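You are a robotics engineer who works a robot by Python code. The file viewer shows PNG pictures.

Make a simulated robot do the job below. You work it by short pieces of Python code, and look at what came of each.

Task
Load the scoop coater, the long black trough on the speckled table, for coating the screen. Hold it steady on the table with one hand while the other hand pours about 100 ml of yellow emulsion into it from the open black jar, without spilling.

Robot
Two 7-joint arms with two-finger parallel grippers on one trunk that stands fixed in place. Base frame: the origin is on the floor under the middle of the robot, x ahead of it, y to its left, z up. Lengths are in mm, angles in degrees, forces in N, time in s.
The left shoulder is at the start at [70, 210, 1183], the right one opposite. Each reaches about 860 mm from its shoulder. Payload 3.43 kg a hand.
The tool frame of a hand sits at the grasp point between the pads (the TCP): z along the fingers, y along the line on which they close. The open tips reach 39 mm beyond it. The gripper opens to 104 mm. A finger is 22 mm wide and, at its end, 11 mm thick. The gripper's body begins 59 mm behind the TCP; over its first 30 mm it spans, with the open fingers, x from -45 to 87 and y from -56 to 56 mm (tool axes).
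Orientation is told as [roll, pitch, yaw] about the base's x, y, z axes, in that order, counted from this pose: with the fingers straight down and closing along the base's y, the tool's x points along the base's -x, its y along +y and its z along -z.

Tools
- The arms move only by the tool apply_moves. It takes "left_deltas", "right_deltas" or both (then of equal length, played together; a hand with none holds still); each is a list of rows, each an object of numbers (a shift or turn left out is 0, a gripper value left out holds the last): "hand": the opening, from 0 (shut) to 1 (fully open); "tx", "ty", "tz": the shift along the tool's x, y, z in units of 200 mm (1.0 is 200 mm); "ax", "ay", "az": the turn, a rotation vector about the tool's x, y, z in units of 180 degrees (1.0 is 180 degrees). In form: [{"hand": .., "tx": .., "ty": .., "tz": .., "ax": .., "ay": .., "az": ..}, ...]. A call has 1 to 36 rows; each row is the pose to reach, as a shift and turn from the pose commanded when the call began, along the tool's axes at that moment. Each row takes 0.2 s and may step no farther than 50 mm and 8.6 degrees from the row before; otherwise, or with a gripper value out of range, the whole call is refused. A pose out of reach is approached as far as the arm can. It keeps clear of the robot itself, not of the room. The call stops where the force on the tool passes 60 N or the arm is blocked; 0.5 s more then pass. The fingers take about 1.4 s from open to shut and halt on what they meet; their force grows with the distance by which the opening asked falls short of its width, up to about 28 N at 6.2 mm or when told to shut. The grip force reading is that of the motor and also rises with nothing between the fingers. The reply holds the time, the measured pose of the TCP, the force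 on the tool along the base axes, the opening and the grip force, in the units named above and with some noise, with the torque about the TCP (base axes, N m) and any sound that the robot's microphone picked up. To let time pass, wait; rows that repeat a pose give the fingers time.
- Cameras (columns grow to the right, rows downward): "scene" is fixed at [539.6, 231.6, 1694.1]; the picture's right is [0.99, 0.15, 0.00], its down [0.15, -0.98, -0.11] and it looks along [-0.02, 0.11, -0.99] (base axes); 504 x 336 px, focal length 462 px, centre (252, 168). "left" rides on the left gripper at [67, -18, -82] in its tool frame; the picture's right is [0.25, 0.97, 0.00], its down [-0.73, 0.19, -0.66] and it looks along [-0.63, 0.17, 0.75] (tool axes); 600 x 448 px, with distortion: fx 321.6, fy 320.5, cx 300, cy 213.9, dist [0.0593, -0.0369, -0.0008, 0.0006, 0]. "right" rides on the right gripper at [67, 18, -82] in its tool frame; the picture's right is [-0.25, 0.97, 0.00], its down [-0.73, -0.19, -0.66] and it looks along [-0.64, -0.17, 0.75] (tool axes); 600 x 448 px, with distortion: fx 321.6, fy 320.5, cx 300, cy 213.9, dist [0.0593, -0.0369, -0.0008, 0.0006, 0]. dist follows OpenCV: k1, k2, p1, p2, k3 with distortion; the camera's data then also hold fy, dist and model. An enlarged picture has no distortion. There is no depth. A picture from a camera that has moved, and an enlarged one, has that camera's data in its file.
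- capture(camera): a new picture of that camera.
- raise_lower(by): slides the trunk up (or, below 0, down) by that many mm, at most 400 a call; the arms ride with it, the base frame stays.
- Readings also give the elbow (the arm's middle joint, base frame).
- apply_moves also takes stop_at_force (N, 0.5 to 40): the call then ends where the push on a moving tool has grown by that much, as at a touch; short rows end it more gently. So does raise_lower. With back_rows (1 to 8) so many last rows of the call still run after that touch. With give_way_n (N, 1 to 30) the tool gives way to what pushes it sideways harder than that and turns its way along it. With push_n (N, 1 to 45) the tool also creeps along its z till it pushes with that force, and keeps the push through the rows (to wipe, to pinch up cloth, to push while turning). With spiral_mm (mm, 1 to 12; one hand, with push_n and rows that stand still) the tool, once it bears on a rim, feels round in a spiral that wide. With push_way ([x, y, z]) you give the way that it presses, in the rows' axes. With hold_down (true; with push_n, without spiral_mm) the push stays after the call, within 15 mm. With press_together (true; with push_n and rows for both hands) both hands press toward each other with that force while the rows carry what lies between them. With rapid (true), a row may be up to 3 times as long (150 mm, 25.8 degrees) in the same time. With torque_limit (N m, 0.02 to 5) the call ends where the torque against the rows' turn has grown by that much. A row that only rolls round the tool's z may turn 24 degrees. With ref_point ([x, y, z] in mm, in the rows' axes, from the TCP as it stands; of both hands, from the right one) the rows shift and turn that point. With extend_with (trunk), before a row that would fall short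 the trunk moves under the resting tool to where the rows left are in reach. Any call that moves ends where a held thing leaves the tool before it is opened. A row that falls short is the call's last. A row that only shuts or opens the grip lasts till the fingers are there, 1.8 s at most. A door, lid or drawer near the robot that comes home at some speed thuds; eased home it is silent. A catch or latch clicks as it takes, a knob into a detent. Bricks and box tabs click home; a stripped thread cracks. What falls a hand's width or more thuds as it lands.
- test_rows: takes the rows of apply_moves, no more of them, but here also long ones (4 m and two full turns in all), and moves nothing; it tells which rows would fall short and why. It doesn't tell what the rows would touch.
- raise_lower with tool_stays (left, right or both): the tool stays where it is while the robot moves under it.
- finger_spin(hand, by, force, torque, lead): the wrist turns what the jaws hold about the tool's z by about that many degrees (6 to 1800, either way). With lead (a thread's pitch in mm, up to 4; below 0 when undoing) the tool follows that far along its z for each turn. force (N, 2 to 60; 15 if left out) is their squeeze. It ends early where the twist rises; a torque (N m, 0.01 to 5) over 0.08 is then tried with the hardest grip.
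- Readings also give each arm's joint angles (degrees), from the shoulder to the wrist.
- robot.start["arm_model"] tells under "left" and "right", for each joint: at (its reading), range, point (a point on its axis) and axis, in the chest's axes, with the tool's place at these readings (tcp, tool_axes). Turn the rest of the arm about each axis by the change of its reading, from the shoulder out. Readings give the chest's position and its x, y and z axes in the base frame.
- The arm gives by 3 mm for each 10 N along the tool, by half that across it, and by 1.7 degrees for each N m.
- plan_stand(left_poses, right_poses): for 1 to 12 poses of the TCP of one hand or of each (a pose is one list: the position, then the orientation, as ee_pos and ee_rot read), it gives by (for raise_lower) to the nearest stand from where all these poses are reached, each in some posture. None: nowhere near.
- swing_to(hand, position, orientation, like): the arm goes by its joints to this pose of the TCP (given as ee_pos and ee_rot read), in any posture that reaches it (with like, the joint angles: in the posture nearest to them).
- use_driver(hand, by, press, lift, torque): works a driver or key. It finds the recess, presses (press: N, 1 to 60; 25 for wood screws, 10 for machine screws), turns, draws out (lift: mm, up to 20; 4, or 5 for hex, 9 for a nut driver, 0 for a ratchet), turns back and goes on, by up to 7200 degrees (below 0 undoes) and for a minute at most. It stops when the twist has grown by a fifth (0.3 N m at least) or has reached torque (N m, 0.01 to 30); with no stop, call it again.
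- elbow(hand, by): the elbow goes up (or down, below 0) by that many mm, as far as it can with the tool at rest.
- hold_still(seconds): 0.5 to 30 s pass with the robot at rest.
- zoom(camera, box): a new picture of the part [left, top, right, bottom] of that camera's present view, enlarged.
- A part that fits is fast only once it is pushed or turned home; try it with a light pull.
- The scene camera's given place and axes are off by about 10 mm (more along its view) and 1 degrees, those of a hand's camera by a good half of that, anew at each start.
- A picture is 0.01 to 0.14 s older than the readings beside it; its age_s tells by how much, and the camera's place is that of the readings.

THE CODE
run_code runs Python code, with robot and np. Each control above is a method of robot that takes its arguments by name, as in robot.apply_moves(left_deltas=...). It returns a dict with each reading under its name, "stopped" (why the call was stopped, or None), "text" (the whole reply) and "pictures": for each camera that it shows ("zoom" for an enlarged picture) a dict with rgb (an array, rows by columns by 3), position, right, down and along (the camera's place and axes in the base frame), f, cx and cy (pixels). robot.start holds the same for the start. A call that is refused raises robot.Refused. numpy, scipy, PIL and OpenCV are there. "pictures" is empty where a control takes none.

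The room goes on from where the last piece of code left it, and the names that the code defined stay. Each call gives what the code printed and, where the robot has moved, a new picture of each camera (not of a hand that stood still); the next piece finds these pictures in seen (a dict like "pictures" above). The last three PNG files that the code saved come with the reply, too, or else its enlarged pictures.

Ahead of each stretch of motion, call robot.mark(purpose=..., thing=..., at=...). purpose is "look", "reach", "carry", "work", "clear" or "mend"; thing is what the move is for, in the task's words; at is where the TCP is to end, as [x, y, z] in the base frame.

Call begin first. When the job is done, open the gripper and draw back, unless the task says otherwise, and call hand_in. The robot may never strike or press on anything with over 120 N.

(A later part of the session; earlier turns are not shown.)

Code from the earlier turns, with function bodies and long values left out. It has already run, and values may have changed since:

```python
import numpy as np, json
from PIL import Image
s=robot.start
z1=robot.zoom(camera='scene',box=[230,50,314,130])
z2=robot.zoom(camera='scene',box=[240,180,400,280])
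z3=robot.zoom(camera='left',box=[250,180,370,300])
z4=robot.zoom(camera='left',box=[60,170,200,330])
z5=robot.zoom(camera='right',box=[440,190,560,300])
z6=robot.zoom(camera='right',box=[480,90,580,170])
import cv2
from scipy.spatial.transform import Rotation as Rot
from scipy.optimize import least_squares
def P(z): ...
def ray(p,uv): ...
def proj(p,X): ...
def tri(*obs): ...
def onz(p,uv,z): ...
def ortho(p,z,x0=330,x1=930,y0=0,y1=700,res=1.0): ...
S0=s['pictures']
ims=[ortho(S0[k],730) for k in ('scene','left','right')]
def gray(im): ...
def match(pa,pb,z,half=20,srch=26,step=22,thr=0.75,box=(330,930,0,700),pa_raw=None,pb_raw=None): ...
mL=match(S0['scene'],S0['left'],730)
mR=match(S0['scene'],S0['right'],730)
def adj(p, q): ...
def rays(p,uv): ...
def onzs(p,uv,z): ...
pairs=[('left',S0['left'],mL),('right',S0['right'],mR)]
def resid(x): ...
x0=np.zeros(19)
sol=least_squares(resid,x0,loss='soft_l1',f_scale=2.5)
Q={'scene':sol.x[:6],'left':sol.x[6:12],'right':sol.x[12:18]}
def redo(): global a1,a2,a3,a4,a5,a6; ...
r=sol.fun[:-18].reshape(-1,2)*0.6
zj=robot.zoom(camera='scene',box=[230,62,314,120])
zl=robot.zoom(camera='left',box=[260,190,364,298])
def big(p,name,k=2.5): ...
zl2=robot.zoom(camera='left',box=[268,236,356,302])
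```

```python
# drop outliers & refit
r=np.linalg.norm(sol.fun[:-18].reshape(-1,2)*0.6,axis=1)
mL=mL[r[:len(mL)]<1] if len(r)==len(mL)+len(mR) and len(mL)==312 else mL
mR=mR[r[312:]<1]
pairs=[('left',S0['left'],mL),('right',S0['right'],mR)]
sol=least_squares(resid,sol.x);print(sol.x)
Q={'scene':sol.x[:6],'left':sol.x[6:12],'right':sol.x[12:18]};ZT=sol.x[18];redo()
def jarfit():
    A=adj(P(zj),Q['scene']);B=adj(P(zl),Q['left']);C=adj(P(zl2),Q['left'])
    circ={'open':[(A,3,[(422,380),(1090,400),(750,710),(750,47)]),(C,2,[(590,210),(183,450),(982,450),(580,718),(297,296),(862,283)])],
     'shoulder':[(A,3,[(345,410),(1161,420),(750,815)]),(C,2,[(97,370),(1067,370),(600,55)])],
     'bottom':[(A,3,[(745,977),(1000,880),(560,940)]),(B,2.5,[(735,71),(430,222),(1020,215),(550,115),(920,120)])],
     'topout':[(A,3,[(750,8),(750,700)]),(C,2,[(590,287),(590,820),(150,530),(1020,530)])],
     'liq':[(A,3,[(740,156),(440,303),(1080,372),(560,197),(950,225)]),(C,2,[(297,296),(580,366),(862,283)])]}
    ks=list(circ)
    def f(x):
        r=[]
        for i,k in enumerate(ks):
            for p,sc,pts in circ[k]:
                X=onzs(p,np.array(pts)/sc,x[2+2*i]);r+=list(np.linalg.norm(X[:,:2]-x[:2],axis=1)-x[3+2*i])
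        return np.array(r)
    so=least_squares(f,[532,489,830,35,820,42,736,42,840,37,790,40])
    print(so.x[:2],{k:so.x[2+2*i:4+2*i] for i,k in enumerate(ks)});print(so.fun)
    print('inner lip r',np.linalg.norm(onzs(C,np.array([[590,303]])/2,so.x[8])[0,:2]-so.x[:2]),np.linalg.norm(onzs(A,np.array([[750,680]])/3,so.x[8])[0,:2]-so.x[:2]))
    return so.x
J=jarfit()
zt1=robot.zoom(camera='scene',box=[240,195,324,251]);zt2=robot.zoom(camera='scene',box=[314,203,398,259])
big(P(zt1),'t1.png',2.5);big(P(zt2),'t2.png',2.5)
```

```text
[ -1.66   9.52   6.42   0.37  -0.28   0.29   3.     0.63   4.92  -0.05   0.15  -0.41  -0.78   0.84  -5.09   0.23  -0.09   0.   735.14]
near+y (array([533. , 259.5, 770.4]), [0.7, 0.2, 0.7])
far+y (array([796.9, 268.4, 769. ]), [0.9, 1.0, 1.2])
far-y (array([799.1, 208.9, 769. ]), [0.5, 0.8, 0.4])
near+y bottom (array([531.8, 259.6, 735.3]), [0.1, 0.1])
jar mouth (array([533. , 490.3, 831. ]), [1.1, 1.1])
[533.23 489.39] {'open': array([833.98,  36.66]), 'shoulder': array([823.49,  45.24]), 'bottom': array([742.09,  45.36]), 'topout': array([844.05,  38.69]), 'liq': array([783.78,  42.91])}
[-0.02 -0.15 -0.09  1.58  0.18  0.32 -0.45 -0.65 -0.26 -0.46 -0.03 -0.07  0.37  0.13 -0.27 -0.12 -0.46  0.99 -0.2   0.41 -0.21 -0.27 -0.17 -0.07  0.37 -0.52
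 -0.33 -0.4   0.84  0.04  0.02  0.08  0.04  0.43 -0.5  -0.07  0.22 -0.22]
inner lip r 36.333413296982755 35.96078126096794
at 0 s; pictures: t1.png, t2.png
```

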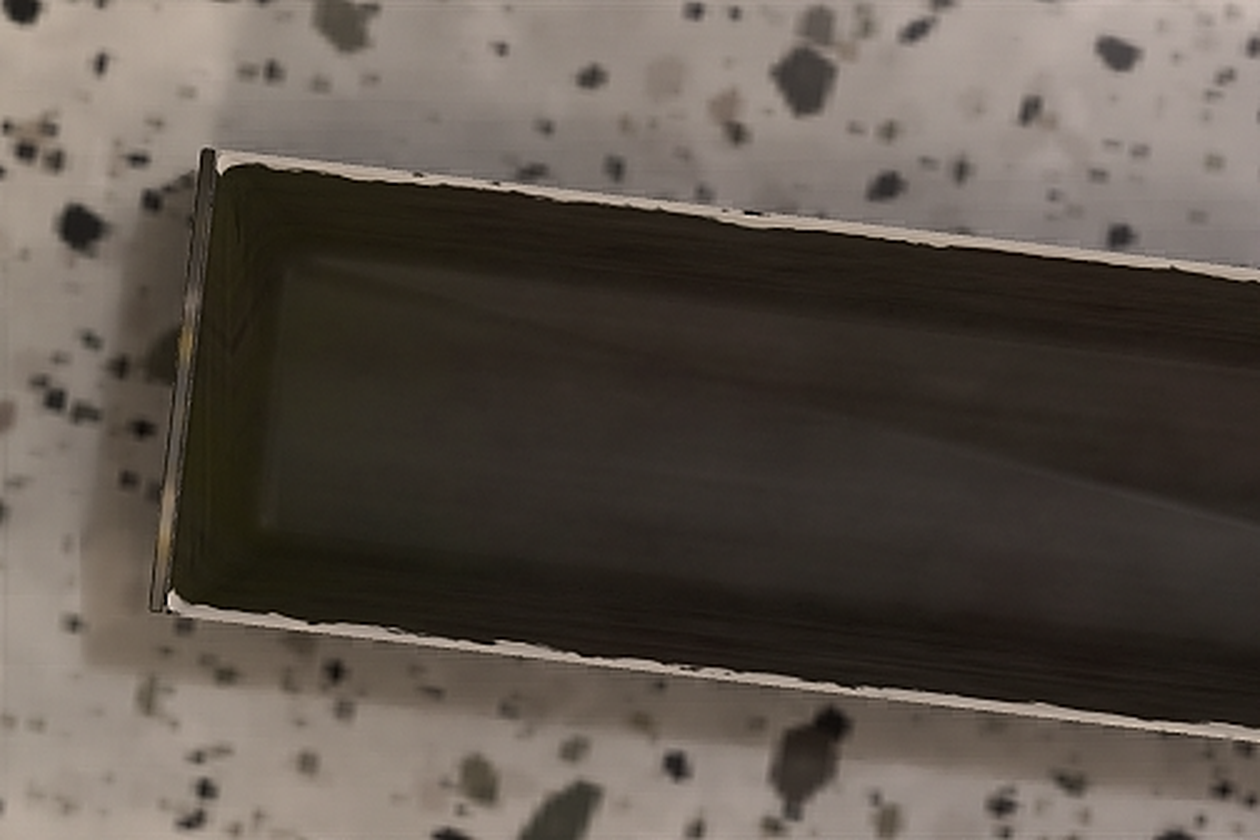

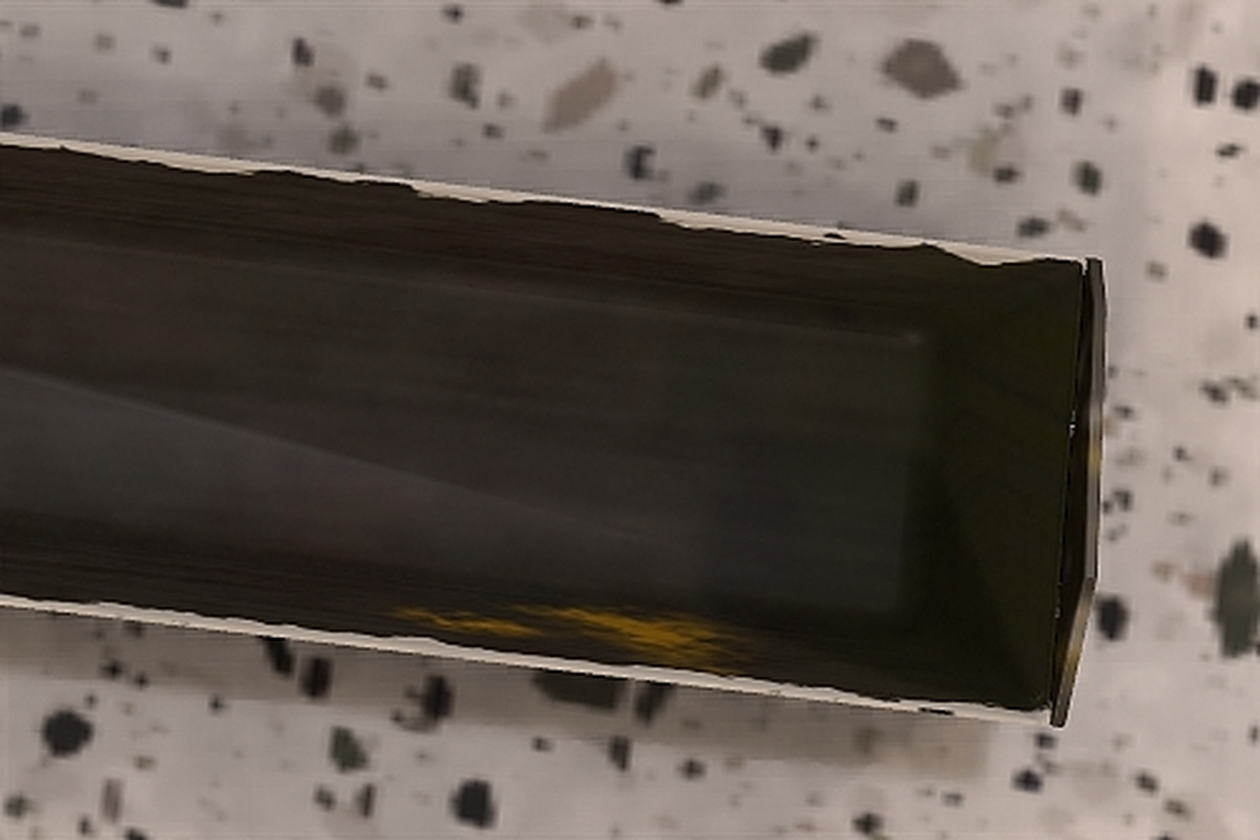

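```python
T1=adj(P(zt1),Q['scene']);T2=adj(P(zt2),Q['scene'])
cs=np.vstack([onzs(T1,np.array([[202,148],[150,610]])/2.5,770),onzs(T2,np.array([[1101,259],[1063,727]])/2.5,770)])
print(cs)
fl=np.vstack([onzs(T1,np.array([[290,255],[260,530]])/2.5,738),onzs(T2,np.array([[922,335],[897,612]])/2.5,738)]);print(fl)
TN=(cs[0]+cs[1])/2;TF=(cs[2]+cs[3])/2;tu=(TF-TN)/np.linalg.norm(TF-TN);tyaw=np.degrees(np.arctan2(tu[1],tu[0]));print(TN,TF,tyaw)
R0=np.diag([-1.,1,-1])
def Rof(rpy): return Rot.from_euler('xyz',rpy,degrees=True).as_matrix()@R0
def rpyof(R): return Rot.from_matrix(R@R0.T).as_euler('xyz',degrees=True)
def Rz(a): return Rot.from_euler('z',a,degrees=True).as_matrix()
def Ry(a): return Rot.from_euler('y',a,degrees=True).as_matrix()
def side(yaw,phi):
    z=np.array([np.cos(np.radians(phi)),0,-np.sin(np.radians(phi))]);y=np.array([0,-1.,0]);x=np.cross(y,z)
    return Rz(yaw)@np.stack([x,y,z],1)
def rows_from(p0,Rc,poses,hand=None):
    out=[]
    for i,(p,R) in enumerate(poses):
        t=Rc.T@(np.array(p)-p0)/200;a=Rot.from_matrix(Rc.T@R).as_rotvec()/np.pi
        r=dict(tx=t[0],ty=t[1],tz=t[2],ax=a[0],ay=a[1],az=a[2]);r={k:float(v) for k,v in r.items()}
        if hand is not None: r['hand']=float(hand[i] if np.ndim(hand) else hand)
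        out.append(r)
    return out
def steps(p0,Rc,poses):
    L=[(p0,Rc)]+list(poses)
    return max(np.linalg.norm(a[0]-b[0]) for a,b in zip(L,L[1:])),max(np.degrees(Rot.from_matrix(a[1].T@b[1]).magnitude()) for a,b in zip(L,L[1:]))
# jar volume model
def jarvol(theta,ri=43.0,rl=36.2,h0=3,hs=88.4,hn=99,H=109,head=0):
    h=np.linspace(h0,H,600);r=np.interp(h,[h0,hs,hn,H],[ri,ri,rl,rl]);t=np.radians(theta)
    u=(rl*np.sin(t)-(H-h)*np.cos(t)-head)/np.sin(t);u=np.clip(u/r,-1,1)
    return np.trapezoid(r*r*(np.arccos(u)-u*np.sqrt(1-u*u)),h)/1000
print('V0',np.pi*43**2*(783.8-735.1-3)/1000)
for t in range(52,92,3): print(t,round(jarvol(t)),round(jarvol(t,rl=43)),end=' | ')
print()
pL=np.array(s['left_ee_pos']);RL=Rof(s['left_ee_rot']);pR=np.array(s['right_ee_pos']);RR=Rof(s['right_ee_rot'])
JC=np.array([J[0],J[1],ZT])
for yaw in (0,15,-15):
    Rg=side(yaw,22);pg=JC+[0,0,52]-8*Rg[:,2]
    print(yaw,pg,rpyof(Rg),robot.plan_stand(left_poses=[list(pg)+list(rpyof(Rg))])['text'])
for pit in (0,-15,-30):
    Rh=Rof([0,pit,tyaw]);ph=TN+tu*25;ph[2]=780
    print(pit,robot.test_rows(right_deltas=rows_from(pR,RR,[(ph+[0,0,60],Rh),(ph,Rh)]))['text'])
```

```text
[[531.57 260.05 770.  ]
 [533.74 199.31 770.  ]
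 [797.01 269.09 770.  ]
 [798.97 208.12 770.  ]]
[[545.32 248.72 738.  ]
 [546.72 211.33 738.  ]
 [783.17 256.93 738.  ]
 [784.14 219.52 738.  ]]
[532.65 229.68 770.  ] [797.99 238.61 770.  ] 1.927332895473508
V0 265.46238011347964
52 340 296 | 55 309 262 | 58 277 229 | 61 246 197 | 64 216 167 | 67 187 139 | 70 159 113 | 73 133 88 | 76 108 66 | 79 86 46 | 82 65 29 | 85 46 14 | 88 29 4 | 91 15 0 | 
0 [525.81 489.39 790.14] [  0.  68. 180.] by: 0.0
15 [526.06 487.47 790.14] [   0.   68. -165.] by: 0.0
-15 [526.06 491.31 790.14] [  0.  68. 165.] by: -100.0
0 right hand would fall short: row 1, 2 (row 1: joint 2, 7 at its end (1 is at the shoulder); short by 127.0 mm and 1.0 degrees; no clear posture reaches the last pose from here; it does with the tool turned by [22.0, -20.0, 0.0] degrees about the base axes; with extend_with the robot looks for a place from which the rows are in reach)
-15 right hand would fall short: row 1, 2 (row 1: joint 2, 7 at its end (1 is at the shoulder); short by 111.0 mm and 5.0 degrees; no clear posture reaches the last pose from here; it does with the tool turned by [29.0, 1.0, 8.0] degrees about the base axes; with extend_with the robot looks for a place from which the rows are in reach)
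-30 right hand would fall short: row 1, 2 (row 1: joint 2, 7 at its end (1 is at the shoulder); short by 95.0 mm and 8.0 degrees; no clear posture reaches the last pose from here; it does with the tool turned by [13.0, 0.0, 8.0] degrees about the base axes; with extend_with the robot looks for a place from which the rows are in reach)
at 0 s; pictures: scene
```

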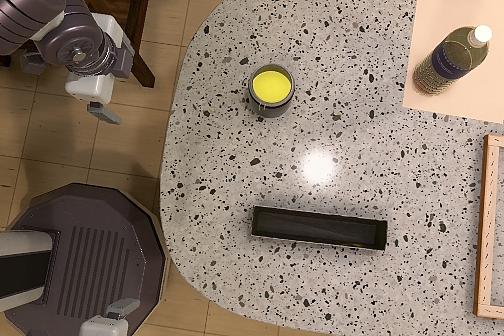

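```python
AM=s['arm_model'];CH=np.array(s['chest position']);CA=np.array(s['chest axes']).T
def rod(a,t):
    a=a/np.linalg.norm(a);K=np.array([[0,-a[2],a[1]],[a[2],0,-a[0]],[-a[1],a[0],0]]);return np.eye(3)+np.sin(t)*K+(1-np.cos(t))*K@K
AMn={h:{k:np.array(v,float) for k,v in AM[h].items()} for h in AM}
def fk(h,q,dz=0):
    m=AMn[h];R=np.eye(3);t=np.zeros(3);pts=[]
    for i in range(7):
        pts.append(R@m['point'][i]+t)
        Ri=rod(m['axis'][i],np.radians(q[i]-m['at'][i]));t=t+R@(m['point'][i]-Ri@m['point'][i]);R=R@Ri
    c=CH+[0,0,dz]
    return CA@(R@m['tcp']+t)+c,CA@R@m['tool_axes'].T,np.array(pts)@CA.T+c
for h in AM: print(fk(h,AM[h]['at'])[:2])
def ik(h,p,R,dz=0,q0=None,n=1,w=0.3,rng=np.random.default_rng(0)):
    m=AMn[h];lo,hi=m['range'].T;out=[]
    for k in range(n):
        qi=np.clip(q0,lo+1,hi-1) if (k==0 and q0 is not None) else rng.uniform(lo+5,hi-5)
        def f(q):
            a,B,_=fk(h,q,dz);E=B@R.T
            e=np.array([E[2,1]-E[1,2],E[0,2]-E[2,0],E[1,0]-E[0,1]])/2
            mg=np.minimum(q-lo,hi-q)
            return np.concatenate([a-p,e*200,[(3-np.trace(E))*100],w*np.maximum(0,20-mg)/20,0.0005*(q-qi)])
        so=least_squares(f,qi,bounds=(lo,hi),max_nfev=60)
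        out.append((np.linalg.norm(so.fun[:6]),np.minimum(so.x-lo,hi-so.x).min(),so.x))
    out.sort(key=lambda o:(round(o[0]/1.5),-o[1]));return out
import time;t0=time.time()
for dz in (0,-100,-200):
  for name,Rh in [('def0',Rof([0,0,tyaw])),('def30',Rof([0,-30,tyaw])),('flip90',side(tyaw,90)),('flip60',side(tyaw,60)),('flip45',side(tyaw,45)),('flip30',side(tyaw,30))]:
    ph=TN+tu*20;ph[2]=762;ph=ph-20*Rh[:,2]
    o=ik('right',ph,Rh,dz,AM['right']['at'],n=4)[0];print(dz,name,round(o[0],1),round(o[1],1),o[2].round())
print(time.time()-t0)
```

```text
(array([ 294.12,  407.77, 1009.22]), array([[-1., -0.,  0.],
       [-0.,  1.,  0.],
       [-0.,  0., -1.]]))
(array([ 374.94,   18.89, 1017.33]), array([[-1., -0.,  0.],
       [-0.,  1.,  0.],
       [-0.,  0., -1.]]))
0 def0 60.8 0.0 [ 58. -23. -47.  33. -64. -57. 109.]
0 def30 5.9 0.0 [ 46. -23. -63.  52. -20. -77.  83.]
0 flip90 60.7 0.0 [ 58. -23. -47.  33. -64. -57. -71.]
0 flip60 5.8 0.0 [ 46. -23. -63.  52. -20. -77. -97.]
0 flip45 0.0 2.7 [ 48. -20. -84.  56.  -4. -76. -93.]
0 flip30 0.0 1.5 [  51.  -22. -107.   54.   12.  -76.  -87.]
-100 def0 56.3 0.0 [  91.  -23. -103.   46.  -68.    8.  159.]
-100 def30 22.6 0.0 [ 70. -23. -71.  54. -76. -58. 146.]
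-100 flip90 56.2 0.0 [  91.  -23. -103.   46.  -68.    8.  -21.]
-100 flip60 12.4 0.0 [  45.  -23.  -56.   69.   -7.  -93. -116.]
-100 flip45 0.0 3.6 [  50.  -19.  -73.   71.   -5.  -90. -102.]
-100 flip30 0.0 5.4 [ 58. -18. -96.  73.   2. -89. -87.]
-200 def0 54.8 0.0 [ 108.  -23. -112.   53.  -63.   27.  171.]
-200 def30 26.6 0.0 [ 95. -23. -87.  62. -82. -26. 169.]
-200 flip90 54.7 0.0 [ 108.  -23. -112.   53.  -63.   27.   -9.]
-200 flip60 26.6 0.0 [ 95. -23. -87.  62. -82. -26. -11.]
-200 flip45 0.0 0.7 [  55.  -22.  -67.   78.    8. -101. -120.]
-200 flip30 0.0 5.4 [ 62. -18. -84.  82.   2. -98. -99.]
2.2689547538757324
at 0 s; pictures: none, as the robot has not moved
```

```python
H=109.;RLIP=37.5;HG=52.;OFF=8.
def jarpose(theta,beta,yaw):
    d=np.array([-np.sin(np.radians(beta)),-np.cos(np.radians(beta)),0])
    return rod(np.cross([0,0,1.],d),np.radians(theta))@Rz(yaw),d
def pourpose(L,theta,beta,yaw,phi):
    Rj,d=jarpose(theta,beta,yaw);t=np.radians(theta)
    O=np.array(L)-H*Rj[:,2]-RLIP*(d*np.cos(t)-np.array([0,0,1.])*np.sin(t))
    Rt=Rj@side(0,phi)
    return O+HG*Rj[:,2]-OFF*Rt[:,2],Rt,O,Rj
for dz in (0,-60,-120):
    print('dz',dz)
    for phi in (40,35):
        Rh=side(tyaw,phi);ph=TN+tu*8;ph[2]=777
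        o=ik('right',ph,Rh,dz,[50,-19,-84,60,0,-80,-90],n=2)[0];print(' R',phi,round(o[0],1),round(o[1],1),o[2].round())
    for yaw in (20,0,-20):
        Rg=side(yaw,22);pg=JC+[0,0,HG]-OFF*Rg[:,2]
        o=ik('left',pg,Rg,dz,AM['left']['at'],n=4)[0];print(' grasp',yaw,round(o[0],1),round(o[1],1),o[2].round(),fk('left',o[2],dz)[2][3].round())
    for beta,yaw in ((20,-5),(35,-15),(55,-35),(70,-50)):
      for th in (50,75):
        p,Rt,O,Rj=pourpose([665,238,805],th,beta,yaw,22)
        o=ik('left',p,Rt,dz,o[2],n=4)[0];print(' pour',beta,yaw,th,p.round(),Rt[:,2],round(o[0],1),round(o[1],1),o[2].round(),fk('left',o[2],dz)[2][3].round())
```

```text
dz 0
 R 40 0.0 2.8 [ 49. -20. -91.  56.   1. -75. -91.]
 R 35 0.0 2.5 [ 51. -21. -99.  56.   6. -75. -89.]
 grasp 20 0.0 46.3 [  20.   67.  -69.   96.   38.  -38. -107.] [ 139.  524. 1031.]
 grasp 0 0.0 50.2 [  32.   73.  -86.   89.   34.  -13. -100.] [ 143.  540. 1071.]
 grasp -20 0.0 55.6 [   4.   68.  -37.   78.    5.   20. -116.] [ 106.  531. 1035.]
 pour 20 -5 50 [680. 301. 798.] [ 0.99  0.11 -0.06] 0.0 29.5 [ 14.   6.   3.  74.   2.  -2. 138.] [186. 251. 848.]
 pour 20 -5 75 [679. 298. 825.] [0.99 0.09 0.13] 0.0 32.9 [ 14.  10.  -4.  71.   9.  11. 121.] [188. 268. 852.]
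 pour 35 -15 50 [696. 294. 797.] [ 1.  -0.1  0. ] 0.0 31.8 [ 18.  11.   6.  64. -15.   8. 140.] [208. 278. 862.]
 pour 35 -15 75 [694. 292. 825.] [ 0.97 -0.14  0.21] 0.0 36.8 [ 20.  14.  -1.  60.  -9.  25. 124.] [215. 293. 868.]
 pour 55 -35 50 [713. 280. 797.] [ 0.9  -0.43  0.  ] 0.0 30.0 [ 31.  21.  -5.  42. -34.  25. 142.] [270. 335. 915.]
 pour 55 -35 75 [711. 279. 825.] [ 0.86 -0.46  0.21] 0.0 31.0 [ 35.  22. -13.  33. -29.  45. 123.] [287. 335. 930.]
 pour 70 -50 50 [723. 266. 797.] [ 0.76 -0.65  0.  ] 1.8 0.0 [  49.   21.  -61.   11.    4.   61. -172.] [340. 309. 972.]
 pour 70 -50 75 [720. 265. 825.] [ 0.72 -0.67  0.21] 17.9 0.0 [  47.   19.  -62.   10.   30.   65. -172.] [331. 299. 957.]
dz -60
 R 40 0.0 4.7 [ 52. -18. -85.  67.  -3. -84. -93.]
 R 35 0.0 4.9 [ 54. -18. -92.  67.   1. -84. -90.]
 grasp 20 0.0 37.8 [  42.   75.  -92.  106.   37.  -46. -101.] [ 152.  545. 1034.]
 grasp 0 0.0 27.2 [  65.   80. -120.   99.   34.  -18.  -96.] [ 147.  554. 1072.]
 grasp -20 0.0 41.8 [  55.   81. -105.   86.   27.   12.  -98.] [ 138.  555. 1067.]
 pour 20 -5 50 [680. 301. 798.] [ 0.99  0.11 -0.06] 0.0 21.6 [  64.   40. -124.   79.   60.  -46. -150.] [324. 416. 981.]
 pour 20 -5 75 [679. 298. 825.] [0.99 0.09 0.13] 0.0 26.0 [ 23.  31. -44.  81.  40.  -9. 146.] [215. 375. 842.]
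 pour 35 -15 50 [696. 294. 797.] [ 1.  -0.1  0. ] 0.0 20.9 [ 22.  -2.  32.  75. -35. -10. 125.] [226. 212. 802.]
 pour 35 -15 75 [694. 292. 825.] [ 0.97 -0.14  0.21] 0.0 29.9 [ 19.   7.  17.  73. -25.  10. 114.] [213. 260. 800.]
 pour 55 -35 50 [713. 280. 797.] [ 0.9  -0.43  0.  ] 0.0 35.7 [ 29.  16.  16.  56. -47.   5. 136.] [260. 313. 840.]
 pour 55 -35 75 [711. 279. 825.] [ 0.86 -0.46  0.21] 0.0 36.9 [ 31.  18.  11.  50. -47.  23. 114.] [269. 324. 850.]
 pour 70 -50 50 [723. 266. 797.] [ 0.76 -0.65  0.  ] 0.0 21.7 [ 48.  26. -16.  24. -53.  34. 137.] [332. 356. 930.]
 pour 70 -50 75 [720. 265. 825.] [ 0.72 -0.67  0.21] 0.0 24.5 [ 66.   9. 122.  28.  34. -90. -46.] [382. 290. 969.]
dz -120
 R 40 0.0 4.6 [  53.  -18.  -78.   74.   -3.  -91. -100.]
 R 35 0.0 5.5 [ 56. -17. -85.  74.  -1. -90. -95.]
 grasp 20 0.0 29.4 [ 35.  81. -73. 115.  24. -49. -98.] [ 125.  556. 1000.]
 grasp 0 0.0 37.9 [  -7.   40.   30.  106.  -43.  -24. -128.] [ 66. 450. 801.]
 grasp -20 0.0 50.0 [ -14.   64.   13.   94.  -30.    9. -122.] [ 64. 532. 912.]
 pour 20 -5 50 [680. 301. 798.] [ 0.99  0.11 -0.06] 0.0 23.7 [ 16.  18. -10.  95.  10. -25. 148.] [192. 313. 744.]
 pour 20 -5 75 [679. 298. 825.] [0.99 0.09 0.13] 0.0 42.9 [ 16.  22. -17.  93.  19. -13. 129.] [193. 332. 752.]
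 pour 35 -15 50 [696. 294. 797.] [ 1.  -0.1  0. ] 0.0 21.0 [ 17.  15.   3.  88. -13. -13. 151.] [203. 304. 746.]
 pour 35 -15 75 [694. 292. 825.] [ 0.97 -0.14  0.21] 0.0 40.3 [ 18.  18.  -2.  85.  -7.   2. 132.] [203. 320. 751.]
 pour 55 -35 50 [713. 280. 797.] [ 0.9  -0.43  0.  ] 0.0 20.0 [ 27.  20.   8.  71. -41.   1. 152.] [249. 337. 782.]
 pour 55 -35 75 [711. 279. 825.] [ 0.86 -0.46  0.21] 0.0 41.1 [ 28.  22.   4.  67. -36.  17. 131.] [251. 344. 787.]
 pour 70 -50 50 [723. 266. 797.] [ 0.76 -0.65  0.  ] 0.0 32.0 [  60.   44.  -96.   57.   32.   28. -140.] [311. 433. 924.]
 pour 70 -50 75 [720. 265. 825.] [ 0.72 -0.67  0.21] 0.0 25.0 [  57.   36.  -98.   41.   54.   34. -147.] [325. 395. 896.]
at 0 s; pictures: none, as the robot has not moved
```

```python
PHI=35.;HG=60.;OFF=12.
def under(yaw,phi): return Rof([0,-(90-phi),yaw])
RG=under(0,PHI)
a_t=RG.T@np.array([0,0,1.]); O_t=np.array([0,0,OFF])-HG*a_t   # jar axis and bottom in tool frame
def rollfor(theta,phi):
    from scipy.optimize import brentq
    return brentq(lambda r:np.degrees(np.arccos(np.clip((under(0,phi)@Rz(r)@a_t)[2],-1,1)))-theta,0,170) if theta>abs(phi-PHI)+1e-6 else 0.
def lipoff(Rt):
    a=Rt@a_t;dn=np.array([0,0,-1.])+a*a[2];dn/=np.linalg.norm(dn)
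    return Rt@O_t+H*a+RLIP*dn
def pp(L,theta,yaw,phi=PHI):
    Rt=under(yaw,phi)@Rz(rollfor(theta,phi));return np.array(L)-lipoff(Rt),Rt
pg=JC+[0,0,HG]-OFF*RG[:,2];ppre=pg-95*RG[:,2]
q=AM['left']['at']
for nm,p,R in [('pre',ppre,RG),('g',pg,RG)]+[(th,*pp([665,236,z],th,-25)) for th,z in((20,870),(50,835),(60,822),(75,810),(80,808))]:
    o=ik('left',p,R,0,q)[0];q=o[2];print(nm,p,(R@a_t),round(o[0],1),round(o[1],1),q.round(),fk('left',q)[2][3].round(),fk('left',q)[2][5].round())
print(robot.test_rows(left_deltas=rows_from(pL,RL,[(ppre,RG),(pg,RG),(pg+[0,0,50],RG)]+[pp([665,236,z],th,-25) for th,z in((20,870),(50,835),(60,822),(75,810),(80,808))]))['text'])
RH=side(tyaw,40);ph=TN+tu*8;ph[2]=777;phpre=ph-70*RH[:,2]
q1=ik('right',phpre,RH,0,[60,-15,-95,70,0,-75,-90])[0];print(q1)
q0=np.array(AM['right']['at'])
path=[fk('right',q0+(q1[2]-q0)*u)[:2] for u in np.linspace(0,1,11)[1:]]
for p,R in path: print(p,R[:,2],R[:,0])
print(robot.test_rows(right_deltas=rows_from(pR,RR,path+[(ph,RH)]))['text'])
```

```text
pre [445.58 489.39 856.52] [0. 0. 1.] 0.0 30.4 [-22.  96. -34. 114.  22. -21.  88.] [ 103.  564. 1195.] [282. 489. 971.]
g [523.4  489.39 802.03] [0. 0. 1.] 0.0 47.7 [ -2.  70. -24.  96.  -8. -17.  74.] [  95.  538. 1048.] [360. 489. 916.]
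20 [683.72 284.21 843.66] [-0.18 -0.29  0.94] 0.0 46.8 [ 40.  43. -37.  79. -37. -16.  33.] [262. 440. 990.] [536. 353. 958.]
50 [698.95 284.45 839.11] [-0.53 -0.55  0.64] 0.0 53.4 [ 47.  45. -52.  75. -31. -11.   1.] [ 280.  445. 1016.] [551. 353. 954.]
60 [702.16 280.42 836.86] [-0.65 -0.57  0.5 ] 0.0 55.4 [ 49.  45. -56.  74. -29. -11. -11.] [ 285.  444. 1022.] [554. 349. 951.]
75 [704.19 270.8  840.42] [-0.81 -0.52  0.26] 0.0 58.4 [ 53.  46. -63.  75. -26. -11. -27.] [ 293.  445. 1034.] [556. 340. 955.]
80 [703.98 266.72 843.3 ] [-0.86 -0.48  0.17] 0.0 59.0 [ 54.  46. -65.  76. -25. -11. -33.] [ 294.  446. 1039.] [556. 336. 958.]
every row is in reach
(np.float64(0.0007972739063203268), np.float64(5.933285239456346), array([ 49.61, -17.07, -91.4 ,  74.74,   0.34, -90.33, -90.25]))
[386.01  89.24 992.95] [ 0.03  0.22 -0.97] [-0.99  0.11 -0.  ]
[395.83 156.12 978.77] [ 0.07  0.43 -0.9 ] [-0.97  0.26  0.05]
[407.99 214.84 972.82] [ 0.13  0.6  -0.79] [-0.9   0.41  0.17]
[424.77 261.39 971.11] [ 0.22  0.71 -0.67] [-0.77  0.55  0.33]
[446.35 292.88 968.44] [ 0.35  0.76 -0.55] [-0.57  0.64  0.51]
[470.44 307.86 959.62] [ 0.5   0.73 -0.47] [-0.32  0.66  0.68]
[492.48 306.49 940.71] [ 0.64  0.63 -0.44] [-0.04  0.59  0.8 ]
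[506.52 290.5  910.11] [ 0.75  0.47 -0.46] [0.24 0.46 0.86]
[506.37 263.   869.12] [ 0.8   0.26 -0.54] [0.48 0.26 0.84]
[487.06 228.14 822.  ] [ 0.77  0.03 -0.64] [0.64 0.02 0.77]
right hand would fall short: row 11 (row 11: the arm would meet the robot's body; short by 20.0 mm and 0.0 degrees; the last pose is in reach with the trunk moved by -50.0 mm; with extend_with the robot looks for a place from which the rows are in reach)
at 0 s; pictures: scene
```

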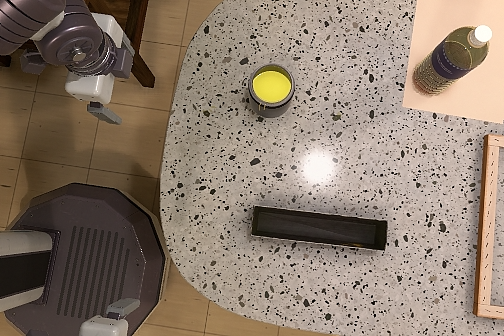

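```python
def ease(n,r=0.2):
    t=(np.arange(n)+0.5)/n;v=np.minimum(1,np.minimum(t,1-t)/r);v=np.sin(v*np.pi/2);return np.cumsum(v)/v.sum()
def bez(pts,u):
    pts=[np.array(p,float) for p in pts]
    while len(pts)>1: pts=[a+(b-a)*u for a,b in zip(pts,pts[1:])]
    return pts[0]
def slerp(A,B,u,sign=None):
    v=Rot.from_matrix(A.T@B).as_rotvec()
    if sign is not None and v[2]*sign<0: v=v*(1-2*np.pi/np.linalg.norm(v))
    return A@Rot.from_rotvec(v*u).as_matrix()
def rpath(p0,n=26): return [(bez([p0,phpre-50*RH[:,2],phpre],u),slerp(RR,RH,u,+1)) for u in ease(n)]
def lpath(p0,n=26): return [(bez([p0,ppre-50*RG[:,2],ppre],u),slerp(RL,RG,u)) for u in ease(n)]
for dz in (-60,-90,-120):
    up=np.array([0,0,-dz])
    pr=rpath(pR-up)+[(ph,RH),(ph+[10,5,0],RH),(ph+[20,10,0],RH)]
    print(dz,steps(pR-up,RR,pr[:-3]),robot.test_rows(right_deltas=rows_from(pR,RR,[(p+up,R) for p,R in pr]))['text'])
    pl=lpath(pL-up)+[(pg,RG),(pg+[0,0,50],RG)]+[pp([665,236,z],th,-25) for th,z in((20,870),(50,835),(60,822),(75,810),(80,808))]
    print(dz,robot.test_rows(left_deltas=rows_from(pL,RL,[(p+up,R) for p,R in pl]))['text'])
    pr2=pr[:27]+[pr[26]]*(len(pl)-27)
    print(dz,'both',robot.test_rows(left_deltas=rows_from(pL,RL,[(p+up,R) for p,R in pl]),right_deltas=rows_from(pR,RR,[(p+up,R) for p,R in pr2]))['text'])
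q=AM['right']['at']
for p,R in rpath(pR-[0,0,90])[::2]+[(ph,RH)]:
    o=ik('right',p,R,-90,q)[0];q=o[2];print(p,round(o[0],1),q.round(),fk('right',q,-90)[2][3].round())
```

```text
-60 (np.float64(18.906459431287956), np.float64(8.013253288711725)) right hand would fall short: row 22, 23, 24, 25, 26, 27, 29 (row 22: joint 2, 5 at its end (1 is at the shoulder); short by 4.0 mm and 8.0 degrees; no clear posture reaches the last pose from here; it does with the tool turned by [10.0, 0.0, 11.0] degrees about the base axes; with extend_with the robot looks for a place from which the rows are in reach)
-60 every row is in reach
-60 both right hand would fall short: row 22, 23, 24, 25, 26, 27 (row 22: joint 2, 5 at its end (1 is at the shoulder); short by 4.0 mm and 8.0 degrees; another posture of the arm reaches the last pose; with extend_with the robot looks for a place from which the rows are in reach)
-90 (np.float64(18.016536291250347), np.float64(8.013253288711725)) right hand would fall short: row 21, 22, 23, 24, 25, 26, 27, 28, 29 (row 21: joint 2, 5 at its end (1 is at the shoulder); short by 3.0 mm and 4.0 degrees; no clear posture reaches the last pose from here; it does with the tool turned by [10.0, 0.0, 11.0] degrees about the base axes; with extend_with the robot looks for a place from which the rows are in reach)
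-90 every row is in reach
-90 both right hand would fall short: row 21, 22, 23, 24, 25, 26, 27, 28, 29, 30, 31, 32, 33 (row 21: joint 2, 5 at its end (1 is at the shoulder); short by 3.0 mm and 4.0 degrees; another posture of the arm reaches the last pose; with extend_with the robot looks for a place from which the rows are in reach)
-120 (np.float64(17.393904594981645), np.float64(8.013253288711725)) right hand would fall short: row 21, 22, 23, 24, 25, 26, 27, 28, 29 (row 21: joint 2, 5 at its end (1 is at the shoulder); short by 4.0 mm and 6.0 degrees; no clear posture reaches the last pose from here; it does with the tool turned by [10.0, 0.0, 11.0] degrees about the base axes; with extend_with the robot looks for a place from which the rows are in reach)
-120 every row is in reach
-120 both right hand would fall short: row 21, 22, 23, 24, 25, 26, 27, 28, 29, 30, 31, 32, 33 (row 21: joint 2, 5 at its end (1 is at the shoulder); short by 4.0 mm and 6.0 degrees; another posture of the arm reaches the last pose; with extend_with the robot looks for a place from which the rows are in reach)
[377.97  24.07 925.03] 0.0 [ 127.    1. -111.  118.  -54.   24. -152.] [ 362. -191. 1299.]
[385.11  44.17 917.9 ] 0.0 [ 124.    1. -111.  116.  -53.   21. -145.] [ 371. -190. 1286.]
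[396.49  74.98 906.61] 0.0 [ 120.    1. -110.  113.  -52.   15. -132.] [ 383. -187. 1264.]
[408.28 105.14 895.01] 0.0 [ 116.    0. -109.  112.  -50.    7. -118.] [ 394. -182. 1242.]
[419.53 131.99 884.05] 0.0 [ 113.   -1. -108.  111.  -49.   -3. -104.] [ 402. -173. 1221.]
[430.24 155.54 873.74] 0.0 [ 107.   -3. -105.  109.  -53.  -13.  -90.] [ 411. -162. 1189.]
[440.4  175.79 864.07] 0.0 [ 99.  -5. -99. 107. -61. -25. -77.] [ 418. -147. 1145.]
[450.03 192.74 855.04] 0.0 [ 96. -10. -99. 104. -65. -34. -61.] [ 415. -122. 1126.]
[459.11 206.38 846.65] 0.0 [  97.  -16. -103.  100.  -67.  -39.  -41.] [ 404.  -87. 1126.]
[467.65 216.72 838.9 ] 0.0 [  98.  -22. -107.   94.  -71.  -40.  -20.] [ 387.  -48. 1128.]
[475.65 223.76 831.8 ] 8.2 [ 85. -23. -97.  85. -84. -52. -12.] [ 385.  -44. 1064.]
[482.56 227.33 825.81] 24.6 [ 81. -23. -95.  80. -84. -57.  -4.] [ 382.  -43. 1043.]
[486.54 228.12 822.43] 0.0 [  51.  -18.  -77.   85.  -14. -101.  -91.] [331. -72. 892.]
[540.65 229.95 777.  ] 0.0 [ 53. -18. -81.  71.  -4. -87. -96.] [335. -71. 899.]
at 0 s; pictures: scene
```

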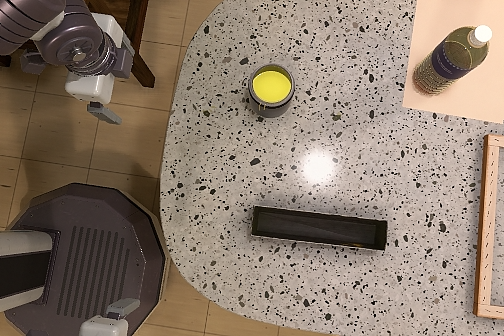

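```python
ph=TN-tu*1;ph[2]=783;phpre=ph-55*RH[:,2]
def rpath2(p0,dz,n=30,blend=1.0,q0=np.array(AM['right']['at'])):
    q1=ik('right',phpre,RH,dz,[52,-18,-86,75,0,-90,-90])[0][2]
    us=np.linspace(0,1,201);F=[fk('right',q0+(q1-q0)*u,dz)[:2] for u in us]
    arc=np.r_[0,np.cumsum([Rot.from_matrix(a[1].T@b[1]).magnitude() for a,b in zip(F,F[1:])])]
    out=[]
    for e in ease(n,0.15):
        u=np.interp(e*arc[-1],arc,us);p,R,_=fk('right',q0+(q1-q0)*u,dz)
        R=Rot.from_matrix(R).as_matrix()
        p=p+(1-u)*(p0-F[0][0])
        pb=bez([p0,p0+[20,170,-20],phpre-70*RH[:,2]+[20,30,20],phpre],u)
        out.append((p*(1-blend)+pb*blend,R))
    out[-1]=(phpre,RH)
    return out
for dz in (-40,-60,-80):
  for bl in (0,1):
    up=np.array([0,0,-dz])
    pr=rpath2(pR-up,dz,blend=bl)+[(ph,RH),(ph+[10,5,0],RH),(ph+[20,10,0],RH)]
    print(dz,bl,np.round(steps(pR-up,RR,pr[:-3]),1),max(p[1] for p,R in pr[:-3]).round(),robot.test_rows(right_deltas=rows_from(pR,RR,[(p+up,R) for p,R in pr]))['text'])
```

```text
-40 0 [32.9  7.1] 314.0 right hand would fall short: row 33 (row 33: the arm would meet the robot's body; short by 11.0 mm and 0.0 degrees; no clear posture reaches the last pose from here; it does with the tool turned by [10.0, 0.0, 11.0] degrees about the base axes; with extend_with the robot looks for a place from which the rows are in reach)
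-40 1 [20.8  7.1] 235.0 right hand would fall short: row 32, 33 (row 32: the arm would meet the robot's body; short by 12.0 mm and 0.0 degrees; no clear posture reaches the last pose from here; it does with the tool turned by [10.0, 0.0, 11.0] degrees about the base axes; with extend_with the robot looks for a place from which the rows are in reach)
-60 0 [33.3  7.1] 318.0 right hand would fall short: row 33 (row 33: the arm would meet the robot's body; short by 8.0 mm and 0.0 degrees; no clear posture reaches the last pose from here; it does with the tool turned by [10.0, 0.0, 11.0] degrees about the base axes; with extend_with the robot looks for a place from which the rows are in reach)
-60 1 [20.8  7.1] 235.0 right hand would fall short: row 33 (row 33: the arm would meet the robot's body; short by 11.0 mm and 0.0 degrees; no clear posture reaches the last pose from here; it does with the tool turned by [10.0, 0.0, 11.0] degrees about the base axes; with extend_with the robot looks for a place from which the rows are in reach)
-80 0 [33.9  7.2] 321.0 right hand would fall short: row 33 (row 33: the arm would meet the robot's body; short by 4.0 mm and 0.0 degrees; no clear posture reaches the last pose from here; it does with the tool turned by [10.0, 0.0, 11.0] degrees about the base axes; with extend_with the robot looks for a place from which the rows are in reach)
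-80 1 [20.8  7.2] 235.0 right hand would fall short: row 33 (row 33: the arm would meet the robot's body; short by 11.0 mm and 0.0 degrees; no clear posture reaches the last pose from here; it does with the tool turned by [10.0, 0.0, 11.0] degrees about the base axes; with extend_with the robot looks for a place from which the rows are in reach)
at 0 s; pictures: scene
```

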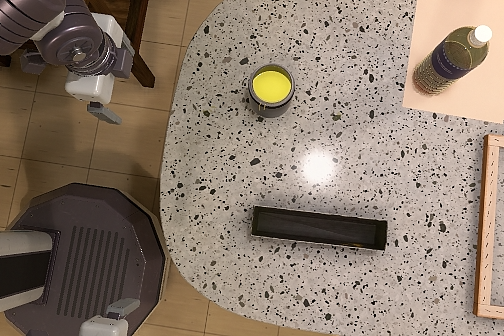

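```python
robot.mark(purpose='reach',thing='scoop coater',at=[float(v) for v in phpre])
r=robot.raise_lower(by=-80);print(r['text'])
pR=np.array(r['right_ee_pos']);RR=Rof(r['right_ee_rot']);DZ=r['chest position'][2]-CH[2]
pr=rpath2(pR,DZ,n=27)
t=robot.test_rows(right_deltas=rows_from(pR,RR,pr+[(ph,RH)]))['text'];print(steps(pR,RR,pr),t)
if 'every row' in t:
    r=robot.apply_moves(right_deltas=rows_from(pR,RR,pr,hand=np.linspace(1,0.88,len(pr))));print(r['text']);rA=r
```

```text
time_s: 1.6
left_ee_pos: [295.6, 409.7, 928.0]
left_ee_rot: [-0.1, 0.1, 0.0]
left_contact_force: [0.3, -0.2, 0.6]
left_ft_torque: [0.0, 0.01, 0.01]
left_finger_gap: 103.8
left_grasp_force: 0.0
left_joint angles: [-1.6, 125.0, -5.9, 137.7, -58.3, 17.6, 141.4]
left_elbow: [107.1, 502.5, 1305.6]
right_ee_pos: [376.7, 22.4, 936.8]
right_ee_rot: [-0.1, 0.0, 0.0]
right_contact_force: [0.8, -1.2, -0.2]
right_ft_torque: [-0.02, 0.0, 0.0]
right_finger_gap: 104.2
right_grasp_force: 0.1
right_joint angles: [125.1, 2.8, -108.1, 118.5, -58.9, 23.2, -153.5]
right_elbow: [368.0, -195.6, 1298.2]
trunk travel left (down, up): [-598.0, 342.0]
chest position: [3.6, 1.5, 1103.0]
chest axes: [[1.0, 0.0, -0.0026], [0.0, 1.0, -0.0018], [0.0026, 0.0018, 1.0]]
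(np.float64(23.086142812606585), np.float64(8.002161755334411)) every row is in reach
time_s: 8.3
left_ee_pos: [295.8, 409.9, 927.5]
left_ee_rot: [-0.1, 0.1, 0.0]
left_contact_force: [0.3, 0.2, -0.4]
left_ft_torque: [0.01, 0.0, 0.02]
left_finger_gap: 103.8
left_grasp_force: 0.0
left_joint angles: [-1.7, 125.1, -5.7, 137.8, -58.3, 17.7, 141.6]
left_elbow: [107.1, 502.5, 1305.6]
right_ee_pos: [488.9, 225.7, 818.6]
right_ee_rot: [0.0, 50.0, -178.2]
right_contact_force: [-0.5, -0.6, -0.6]
right_ft_torque: [0.01, -0.02, -0.02]
right_finger_gap: 91.9
right_grasp_force: 0.0
right_joint angles: [55.6, -18.6, -95.0, 82.0, 39.2, -100.9, -124.7]
right_elbow: [337.9, -68.2, 917.0]
right joints allow a turn about the tool's z of: [10.0, -90.0]
trunk travel left (down, up): [-598.0, 342.0]
chest position: [3.9, 2.5, 1102.3]
chest axes: [[1.0, 0.0, -0.0027], [0.0, 1.0, -0.0027], [0.0027, 0.0027, 1.0]]
at 8 s; pictures: scene, right, left
```

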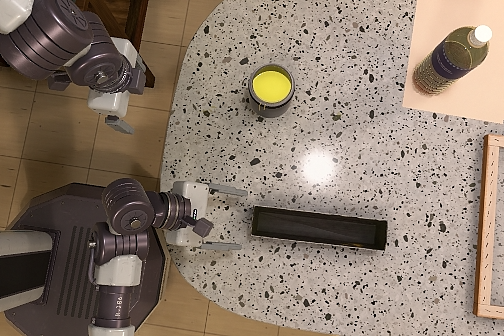

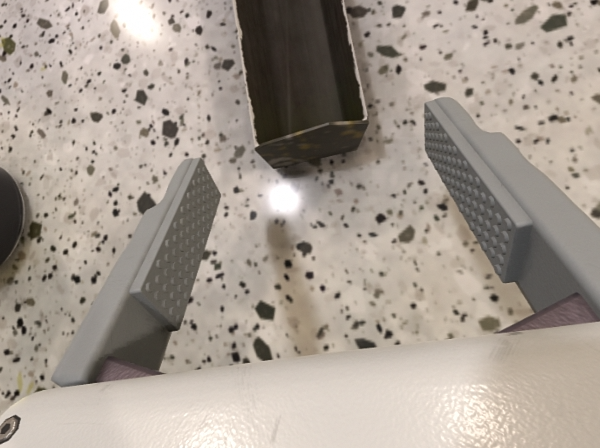

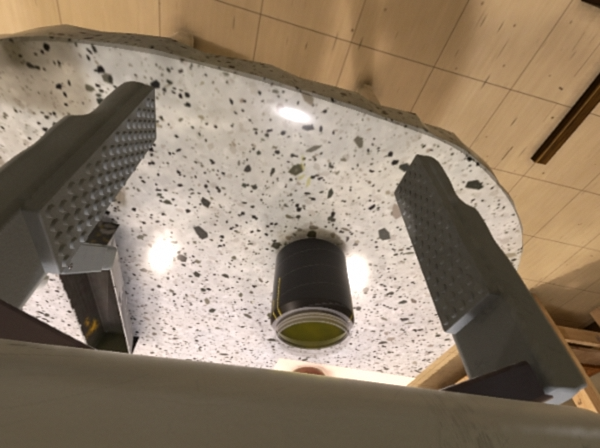

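```python
V1=dict(seen)
def addview(k,p,box=(330,930,0,700)):
    m=match(adj(S0['scene'],Q['scene']),adj(p,Q[k]),ZT,box=box,srch=18,step=16)
    ps=adj(S0['scene'],Q['scene'])
    A=onzs(ps,m[:,0],ZT)[:,:2];B=onzs(adj(p,Q[k]),m[:,1],ZT)[:,:2]
    Hh,inl=cv2.findHomography(A,B,cv2.RANSAC,1.0);m=m[inl[:,0]>0]
    print(k,len(m),'mean offset',(A-B)[inl[:,0]>0].mean(0));pairs.append((k,p,m))
def bundle():
    global Q,ZT,DV
    n=len(pairs)
    def f(x):
        q={'scene':x[0:6],'left':x[6:12],'right':x[12:18]};z=x[18];r=[]
        ps=adj(S0['scene'],q['scene'])
        for i,(k,p,m) in enumerate(pairs):
            X=onzs(ps,m[:,0],z);dv=x[19+6*i:25+6*i]
            r.append(((onzs(adj(p,q[k]+dv),m[:,1],z)-X)[:,:2]/0.6).ravel());r.append(dv/np.array([.8,.8,.8,.1,.1,.1]))
        r.append(x[0:6]/np.array([6,6,10,.6,.6,.6]))
        r.append(x[6:12]/np.array([3.3,3.3,5,.35,.35,.35]));r.append(x[12:18]/np.array([3.3,3.3,5,.35,.35,.35]))
        return np.concatenate(r)
    so=least_squares(f,np.r_[Q['scene'],Q['left'],Q['right'],ZT,np.zeros(6*n)])
    x=so.x;Q={'scene':x[:6],'left':x[6:12],'right':x[12:18]};ZT=x[18];DV=x[19:].reshape(-1,6)
    print(Q,ZT,'\n',DV,np.std(so.fun));print(np.sqrt(np.diag(np.linalg.inv(so.jac.T@so.jac)))[:19])
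addview('left',V1['left']);addview('right',V1['right']);bundle();redo();J=jarfit()
T1=adj(P(zt1),Q['scene']);T2=adj(P(zt2),Q['scene'])
cs=np.vstack([onzs(T1,np.array([[202,148],[150,610]])/2.5,ZT+35),onzs(T2,np.array([[1101,259],[1063,727]])/2.5,ZT+35)]);print(cs)
cr=adj(V1['right'],Q['right']+DV[3])
print(tri((T1,(202/2.5,148/2.5)),(cr,(254,149))),tri((T1,(60,244)),(cr,(369,121))))
zz=robot.zoom(camera='right',box=[220,60,400,195])
```

```text
left 378 mean offset [ 1.81 -0.15]
right 132 mean offset [-0.64  6.35]
{'scene': array([ 0.  , 11.83,  2.98,  0.4 , -0.27,  0.37]), 'left': array([ 2.5 , -0.13,  4.6 , -0.1 ,  0.08, -0.32]), 'right': array([-3.56,  1.15, -4.35,  0.22, -0.13,  0.07])} 732.1996634536008 
 [[ 0.14  0.35  0.86  0.04  0.01 -0.03]
 [-0.03 -0.09  0.34  0.01 -0.   -0.  ]
 [ 0.01 -0.36 -0.74 -0.05 -0.    0.01]
 [-0.17  0.16 -0.45  0.01 -0.01  0.01]] 0.3165527424718011
[1.88 1.48 3.79 0.07 0.06 0.14 1.47 1.35 3.04 0.07 0.12 0.13 0.8  1.09 3.04 0.08 0.08 0.14 3.26]
near+y (array([534.7, 257.7, 768.1]), [0.8, 0.1, 0.8])
far+y (array([800.2, 266.2, 767. ]), [1.0, 1.2, 1.4])
far-y (array([802.3, 206.3, 766.9]), [0.7, 1.1, 0.5])
near+y bottom (array([533.2, 257.6, 733.1]), [0.0, 0.0])
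jar mouth (array([535.3, 489.9, 828.9]), [1.1, 1.1])
[535.46 489.05] {'open': array([831.9 ,  36.94]), 'shoulder': array([821.27,  45.56]), 'bottom': array([739.07,  45.57]), 'topout': array([842.05,  39.  ]), 'liq': array([781.4 ,  43.22])}
[-0.09 -0.19 -0.16  1.57  0.22  0.38 -0.47 -0.59 -0.2  -0.46 -0.08 -0.09  0.29  0.22 -0.24 -0.1  -0.54  0.98 -0.27  0.39 -0.11 -0.21 -0.16 -0.08  0.33 -0.6
 -0.27 -0.36  0.89  0.02  0.03  0.07  0.03  0.44 -0.49 -0.06  0.22 -0.24]
inner lip r 36.67887793886029 36.177692704622906
[[533.47 258.33 767.2 ]
 [535.58 197.19 767.2 ]
 [800.65 267.07 767.2 ]
 [802.53 205.7  767.2 ]]
(array([533.6, 258.1, 770.4]), [0.2, 0.2]) (array([535.6, 197.2, 770.6]), [0.1, 0.1])
at 8 s; pictures: 045_zoom.png
```

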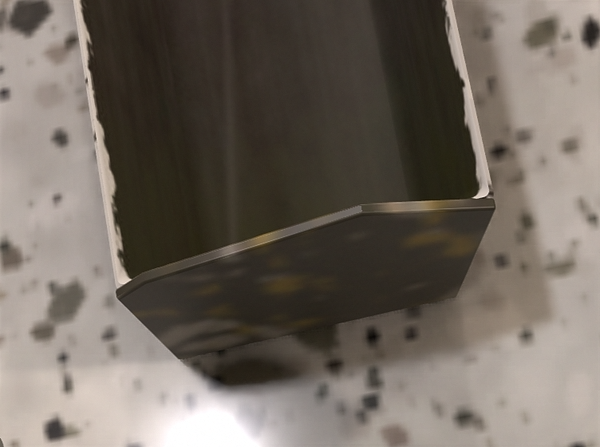

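```python
def tipcalc(p,rd,h,uv,y):
    pc=adj(p,Q[h]);o,d=ray(pc,uv);R=Rof(rd[h+'_ee_rot']);o=R.T@(o-np.array(rd[h+'_ee_pos']));d=R.T@d
    return o+d*(y-o[1])/d[1]
for uv,sg in (((188,158),-1),((210,195),-1),((440,97),1),((439,143),1)): print(tipcalc(S0['right'],s,'right',uv,sg*52.1))
for uv,sg in (((202,159),-1),((220,195),-1),((424,103),1),((425,150),1),((137,293),-1),((176,329),-1),((514,228),1),((503,280),1)): print(tipcalc(V1['right'],rA,'right',uv,sg*45.95))
for uv,sg in (((155,88),-1),((156,139),-1),((416,156),1),((395,194),1)): print('L',tipcalc(S0['left'],s,'left',uv,sg*52))
for p,rd,h in ((S0['right'],s,'right'),(V1['right'],rA,'right'),(S0['left'],s,'left'),(V1['left'],rA,'left')):
    print(Rof(rd[h+'_ee_rot']).T@(p['position']-np.array(rd[h+'_ee_pos'])))
```

```text
[ 11.67 -52.1   37.27]
[ -9.65 -52.1   37.97]
[11.21 52.1  37.45]
[-8.46 52.1  37.2 ]
[  7.71 -45.95  37.83]
[-11.94 -45.95  36.48]
[13.73 45.95 27.23]
[-5.17 45.95 26.32]
[  9.3  -45.95 -33.86]
[-11.31 -45.95 -33.11]
[ 13.27  45.95 -37.06]
[ -4.15  45.95 -37.31]
L [ 15.57 -52.    27.37]
L [ -3.12 -52.    26.56]
L [ 7.41 52.   42.85]
L [-13.38  52.    41.71]
[ 67.1  16.4 -80.2]
[ 66.32  18.37 -82.13]
[ 68.3  -19.15 -84.27]
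[ 66.55 -18.75 -83.75]
at 8 s; pictures: none, as the robot has not moved
```

```python
def pose(r,h): return np.array(r[h+'_ee_pos']),Rof(r[h+'_ee_rot'])
pR,RR=pose(rA,'right')
ph=np.array([536,229.5,777.5])
pr=[(pR+(ph-pR)*u,slerp(RR,RH,u)) for u in ease(7,0.3)]
hs=list(np.linspace(0.88,0.76,7))
t=robot.test_rows(right_deltas=rows_from(pR,RR,pr))['text'];print(t)
if 'every row' in t:
    robot.mark(purpose='reach',thing='scoop coater',at=[float(v) for v in ph])
    r=robot.apply_moves(right_deltas=rows_from(pR,RR,pr+[pr[-1]],hand=hs+[0.52]));print(r['text']);rB=r
```

```text
every row is in reach
time_s: 11.4
left_ee_pos: [295.9, 410.6, 928.1]
left_ee_rot: [-0.1, 0.1, 0.0]
left_contact_force: [0.0, -0.5, 1.4]
left_ft_torque: [-0.01, 0.01, 0.04]
left_finger_gap: 103.8
left_grasp_force: 0.1
left_joint angles: [-1.8, 125.1, -5.7, 137.8, -58.3, 17.5, 141.6]
left_elbow: [107.1, 502.5, 1305.6]
right_ee_pos: [536.5, 229.7, 778.4]
right_ee_rot: [-0.2, 49.8, -178.1]
right_contact_force: [-0.2, -1.0, 0.8]
right_ft_torque: [-0.02, 0.0, -0.01]
right_finger_gap: 61.9
right_grasp_force: 23.0
right_joint angles: [51.0, -17.7, -84.3, 71.4, 10.6, -87.3, -107.2]
right_elbow: [328.1, -71.2, 898.6]
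right joints allow a turn about the tool's z of: [20.0, -100.0]
trunk travel left (down, up): [-598.0, 342.0]
chest position: [2.8, 2.2, 1104.3]
chest axes: [[1.0, 0.0, -0.0029], [0.0, 1.0, -0.0028], [0.0029, 0.0028, 1.0]]
at 11 s; pictures: scene, right
```

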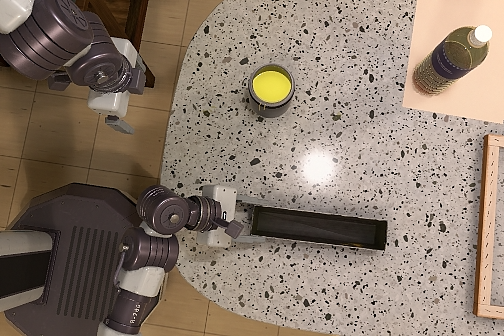

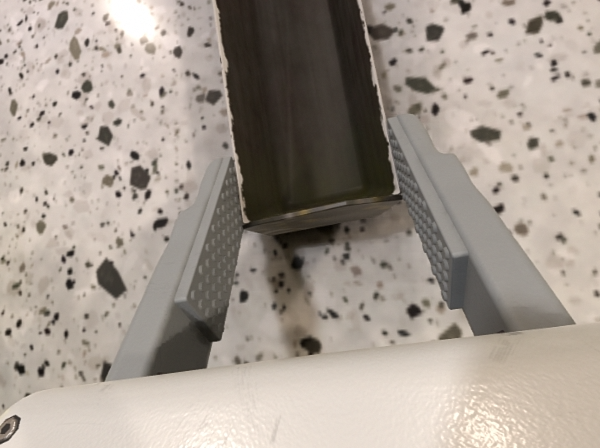

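```python
V2=dict(seen)
JC=np.array([J[0],J[1],ZT]);H=110.
pg=JC+[0,0,HG]-OFF*RG[:,2];ppre=pg-90*RG[:,2]
pL,RL=pose(rB,'left')
pl=[(bez([pL,ppre-60*RG[:,2],ppre],u),slerp(RL,RG,u)) for u in ease(13,0.3)]
t=robot.test_rows(left_deltas=rows_from(pL,RL,pl+[(pg,RG)]))['text'];print(steps(pL,RL,pl),t)
if 'every row' in t:
    robot.mark(purpose='reach',thing='open black jar',at=[float(v) for v in ppre])
    r=robot.apply_moves(left_deltas=rows_from(pL,RL,pl,hand=1.0));print(r['text']);rC=r
print(ppre,pg)
```

```text
(np.float64(23.372266769046657), np.float64(5.4016186325110915)) every row is in reach
time_s: 15.1
left_ee_pos: [450.4, 486.2, 851.3]
left_ee_rot: [0.3, -54.9, -0.4]
left_contact_force: [0.1, -0.3, 0.7]
left_ft_torque: [0.01, -0.01, 0.02]
left_finger_gap: 103.8
left_grasp_force: 0.0
left_joint angles: [24.2, 102.3, -63.2, 121.8, 4.9, -21.2, 93.4]
left_elbow: [61.4, 561.9, 1153.1]
right_ee_pos: [536.4, 229.7, 778.3]
right_ee_rot: [-0.2, 49.9, -178.1]
right_contact_force: [0.1, 0.2, 0.0]
right_ft_torque: [0.01, -0.11, 0.03]
right_finger_gap: 61.9
right_grasp_force: 22.3
right_joint angles: [51.0, -17.6, -84.4, 71.6, 10.6, -87.3, -107.1]
right_elbow: [328.1, -71.2, 898.6]
left joints allow a turn about the tool's z of: [260.0, -80.0]
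trunk travel left (down, up): [-598.0, 342.0]
chest position: [2.6, 2.6, 1104.3]
chest axes: [[1.0, 0.0, -0.0027], [0.0, 1.0, -0.0031], [0.0027, 0.0031, 1.0]]
[451.9  489.05 850.7 ] [525.63 489.05 799.08]
at 15 s; pictures: scene, left
```

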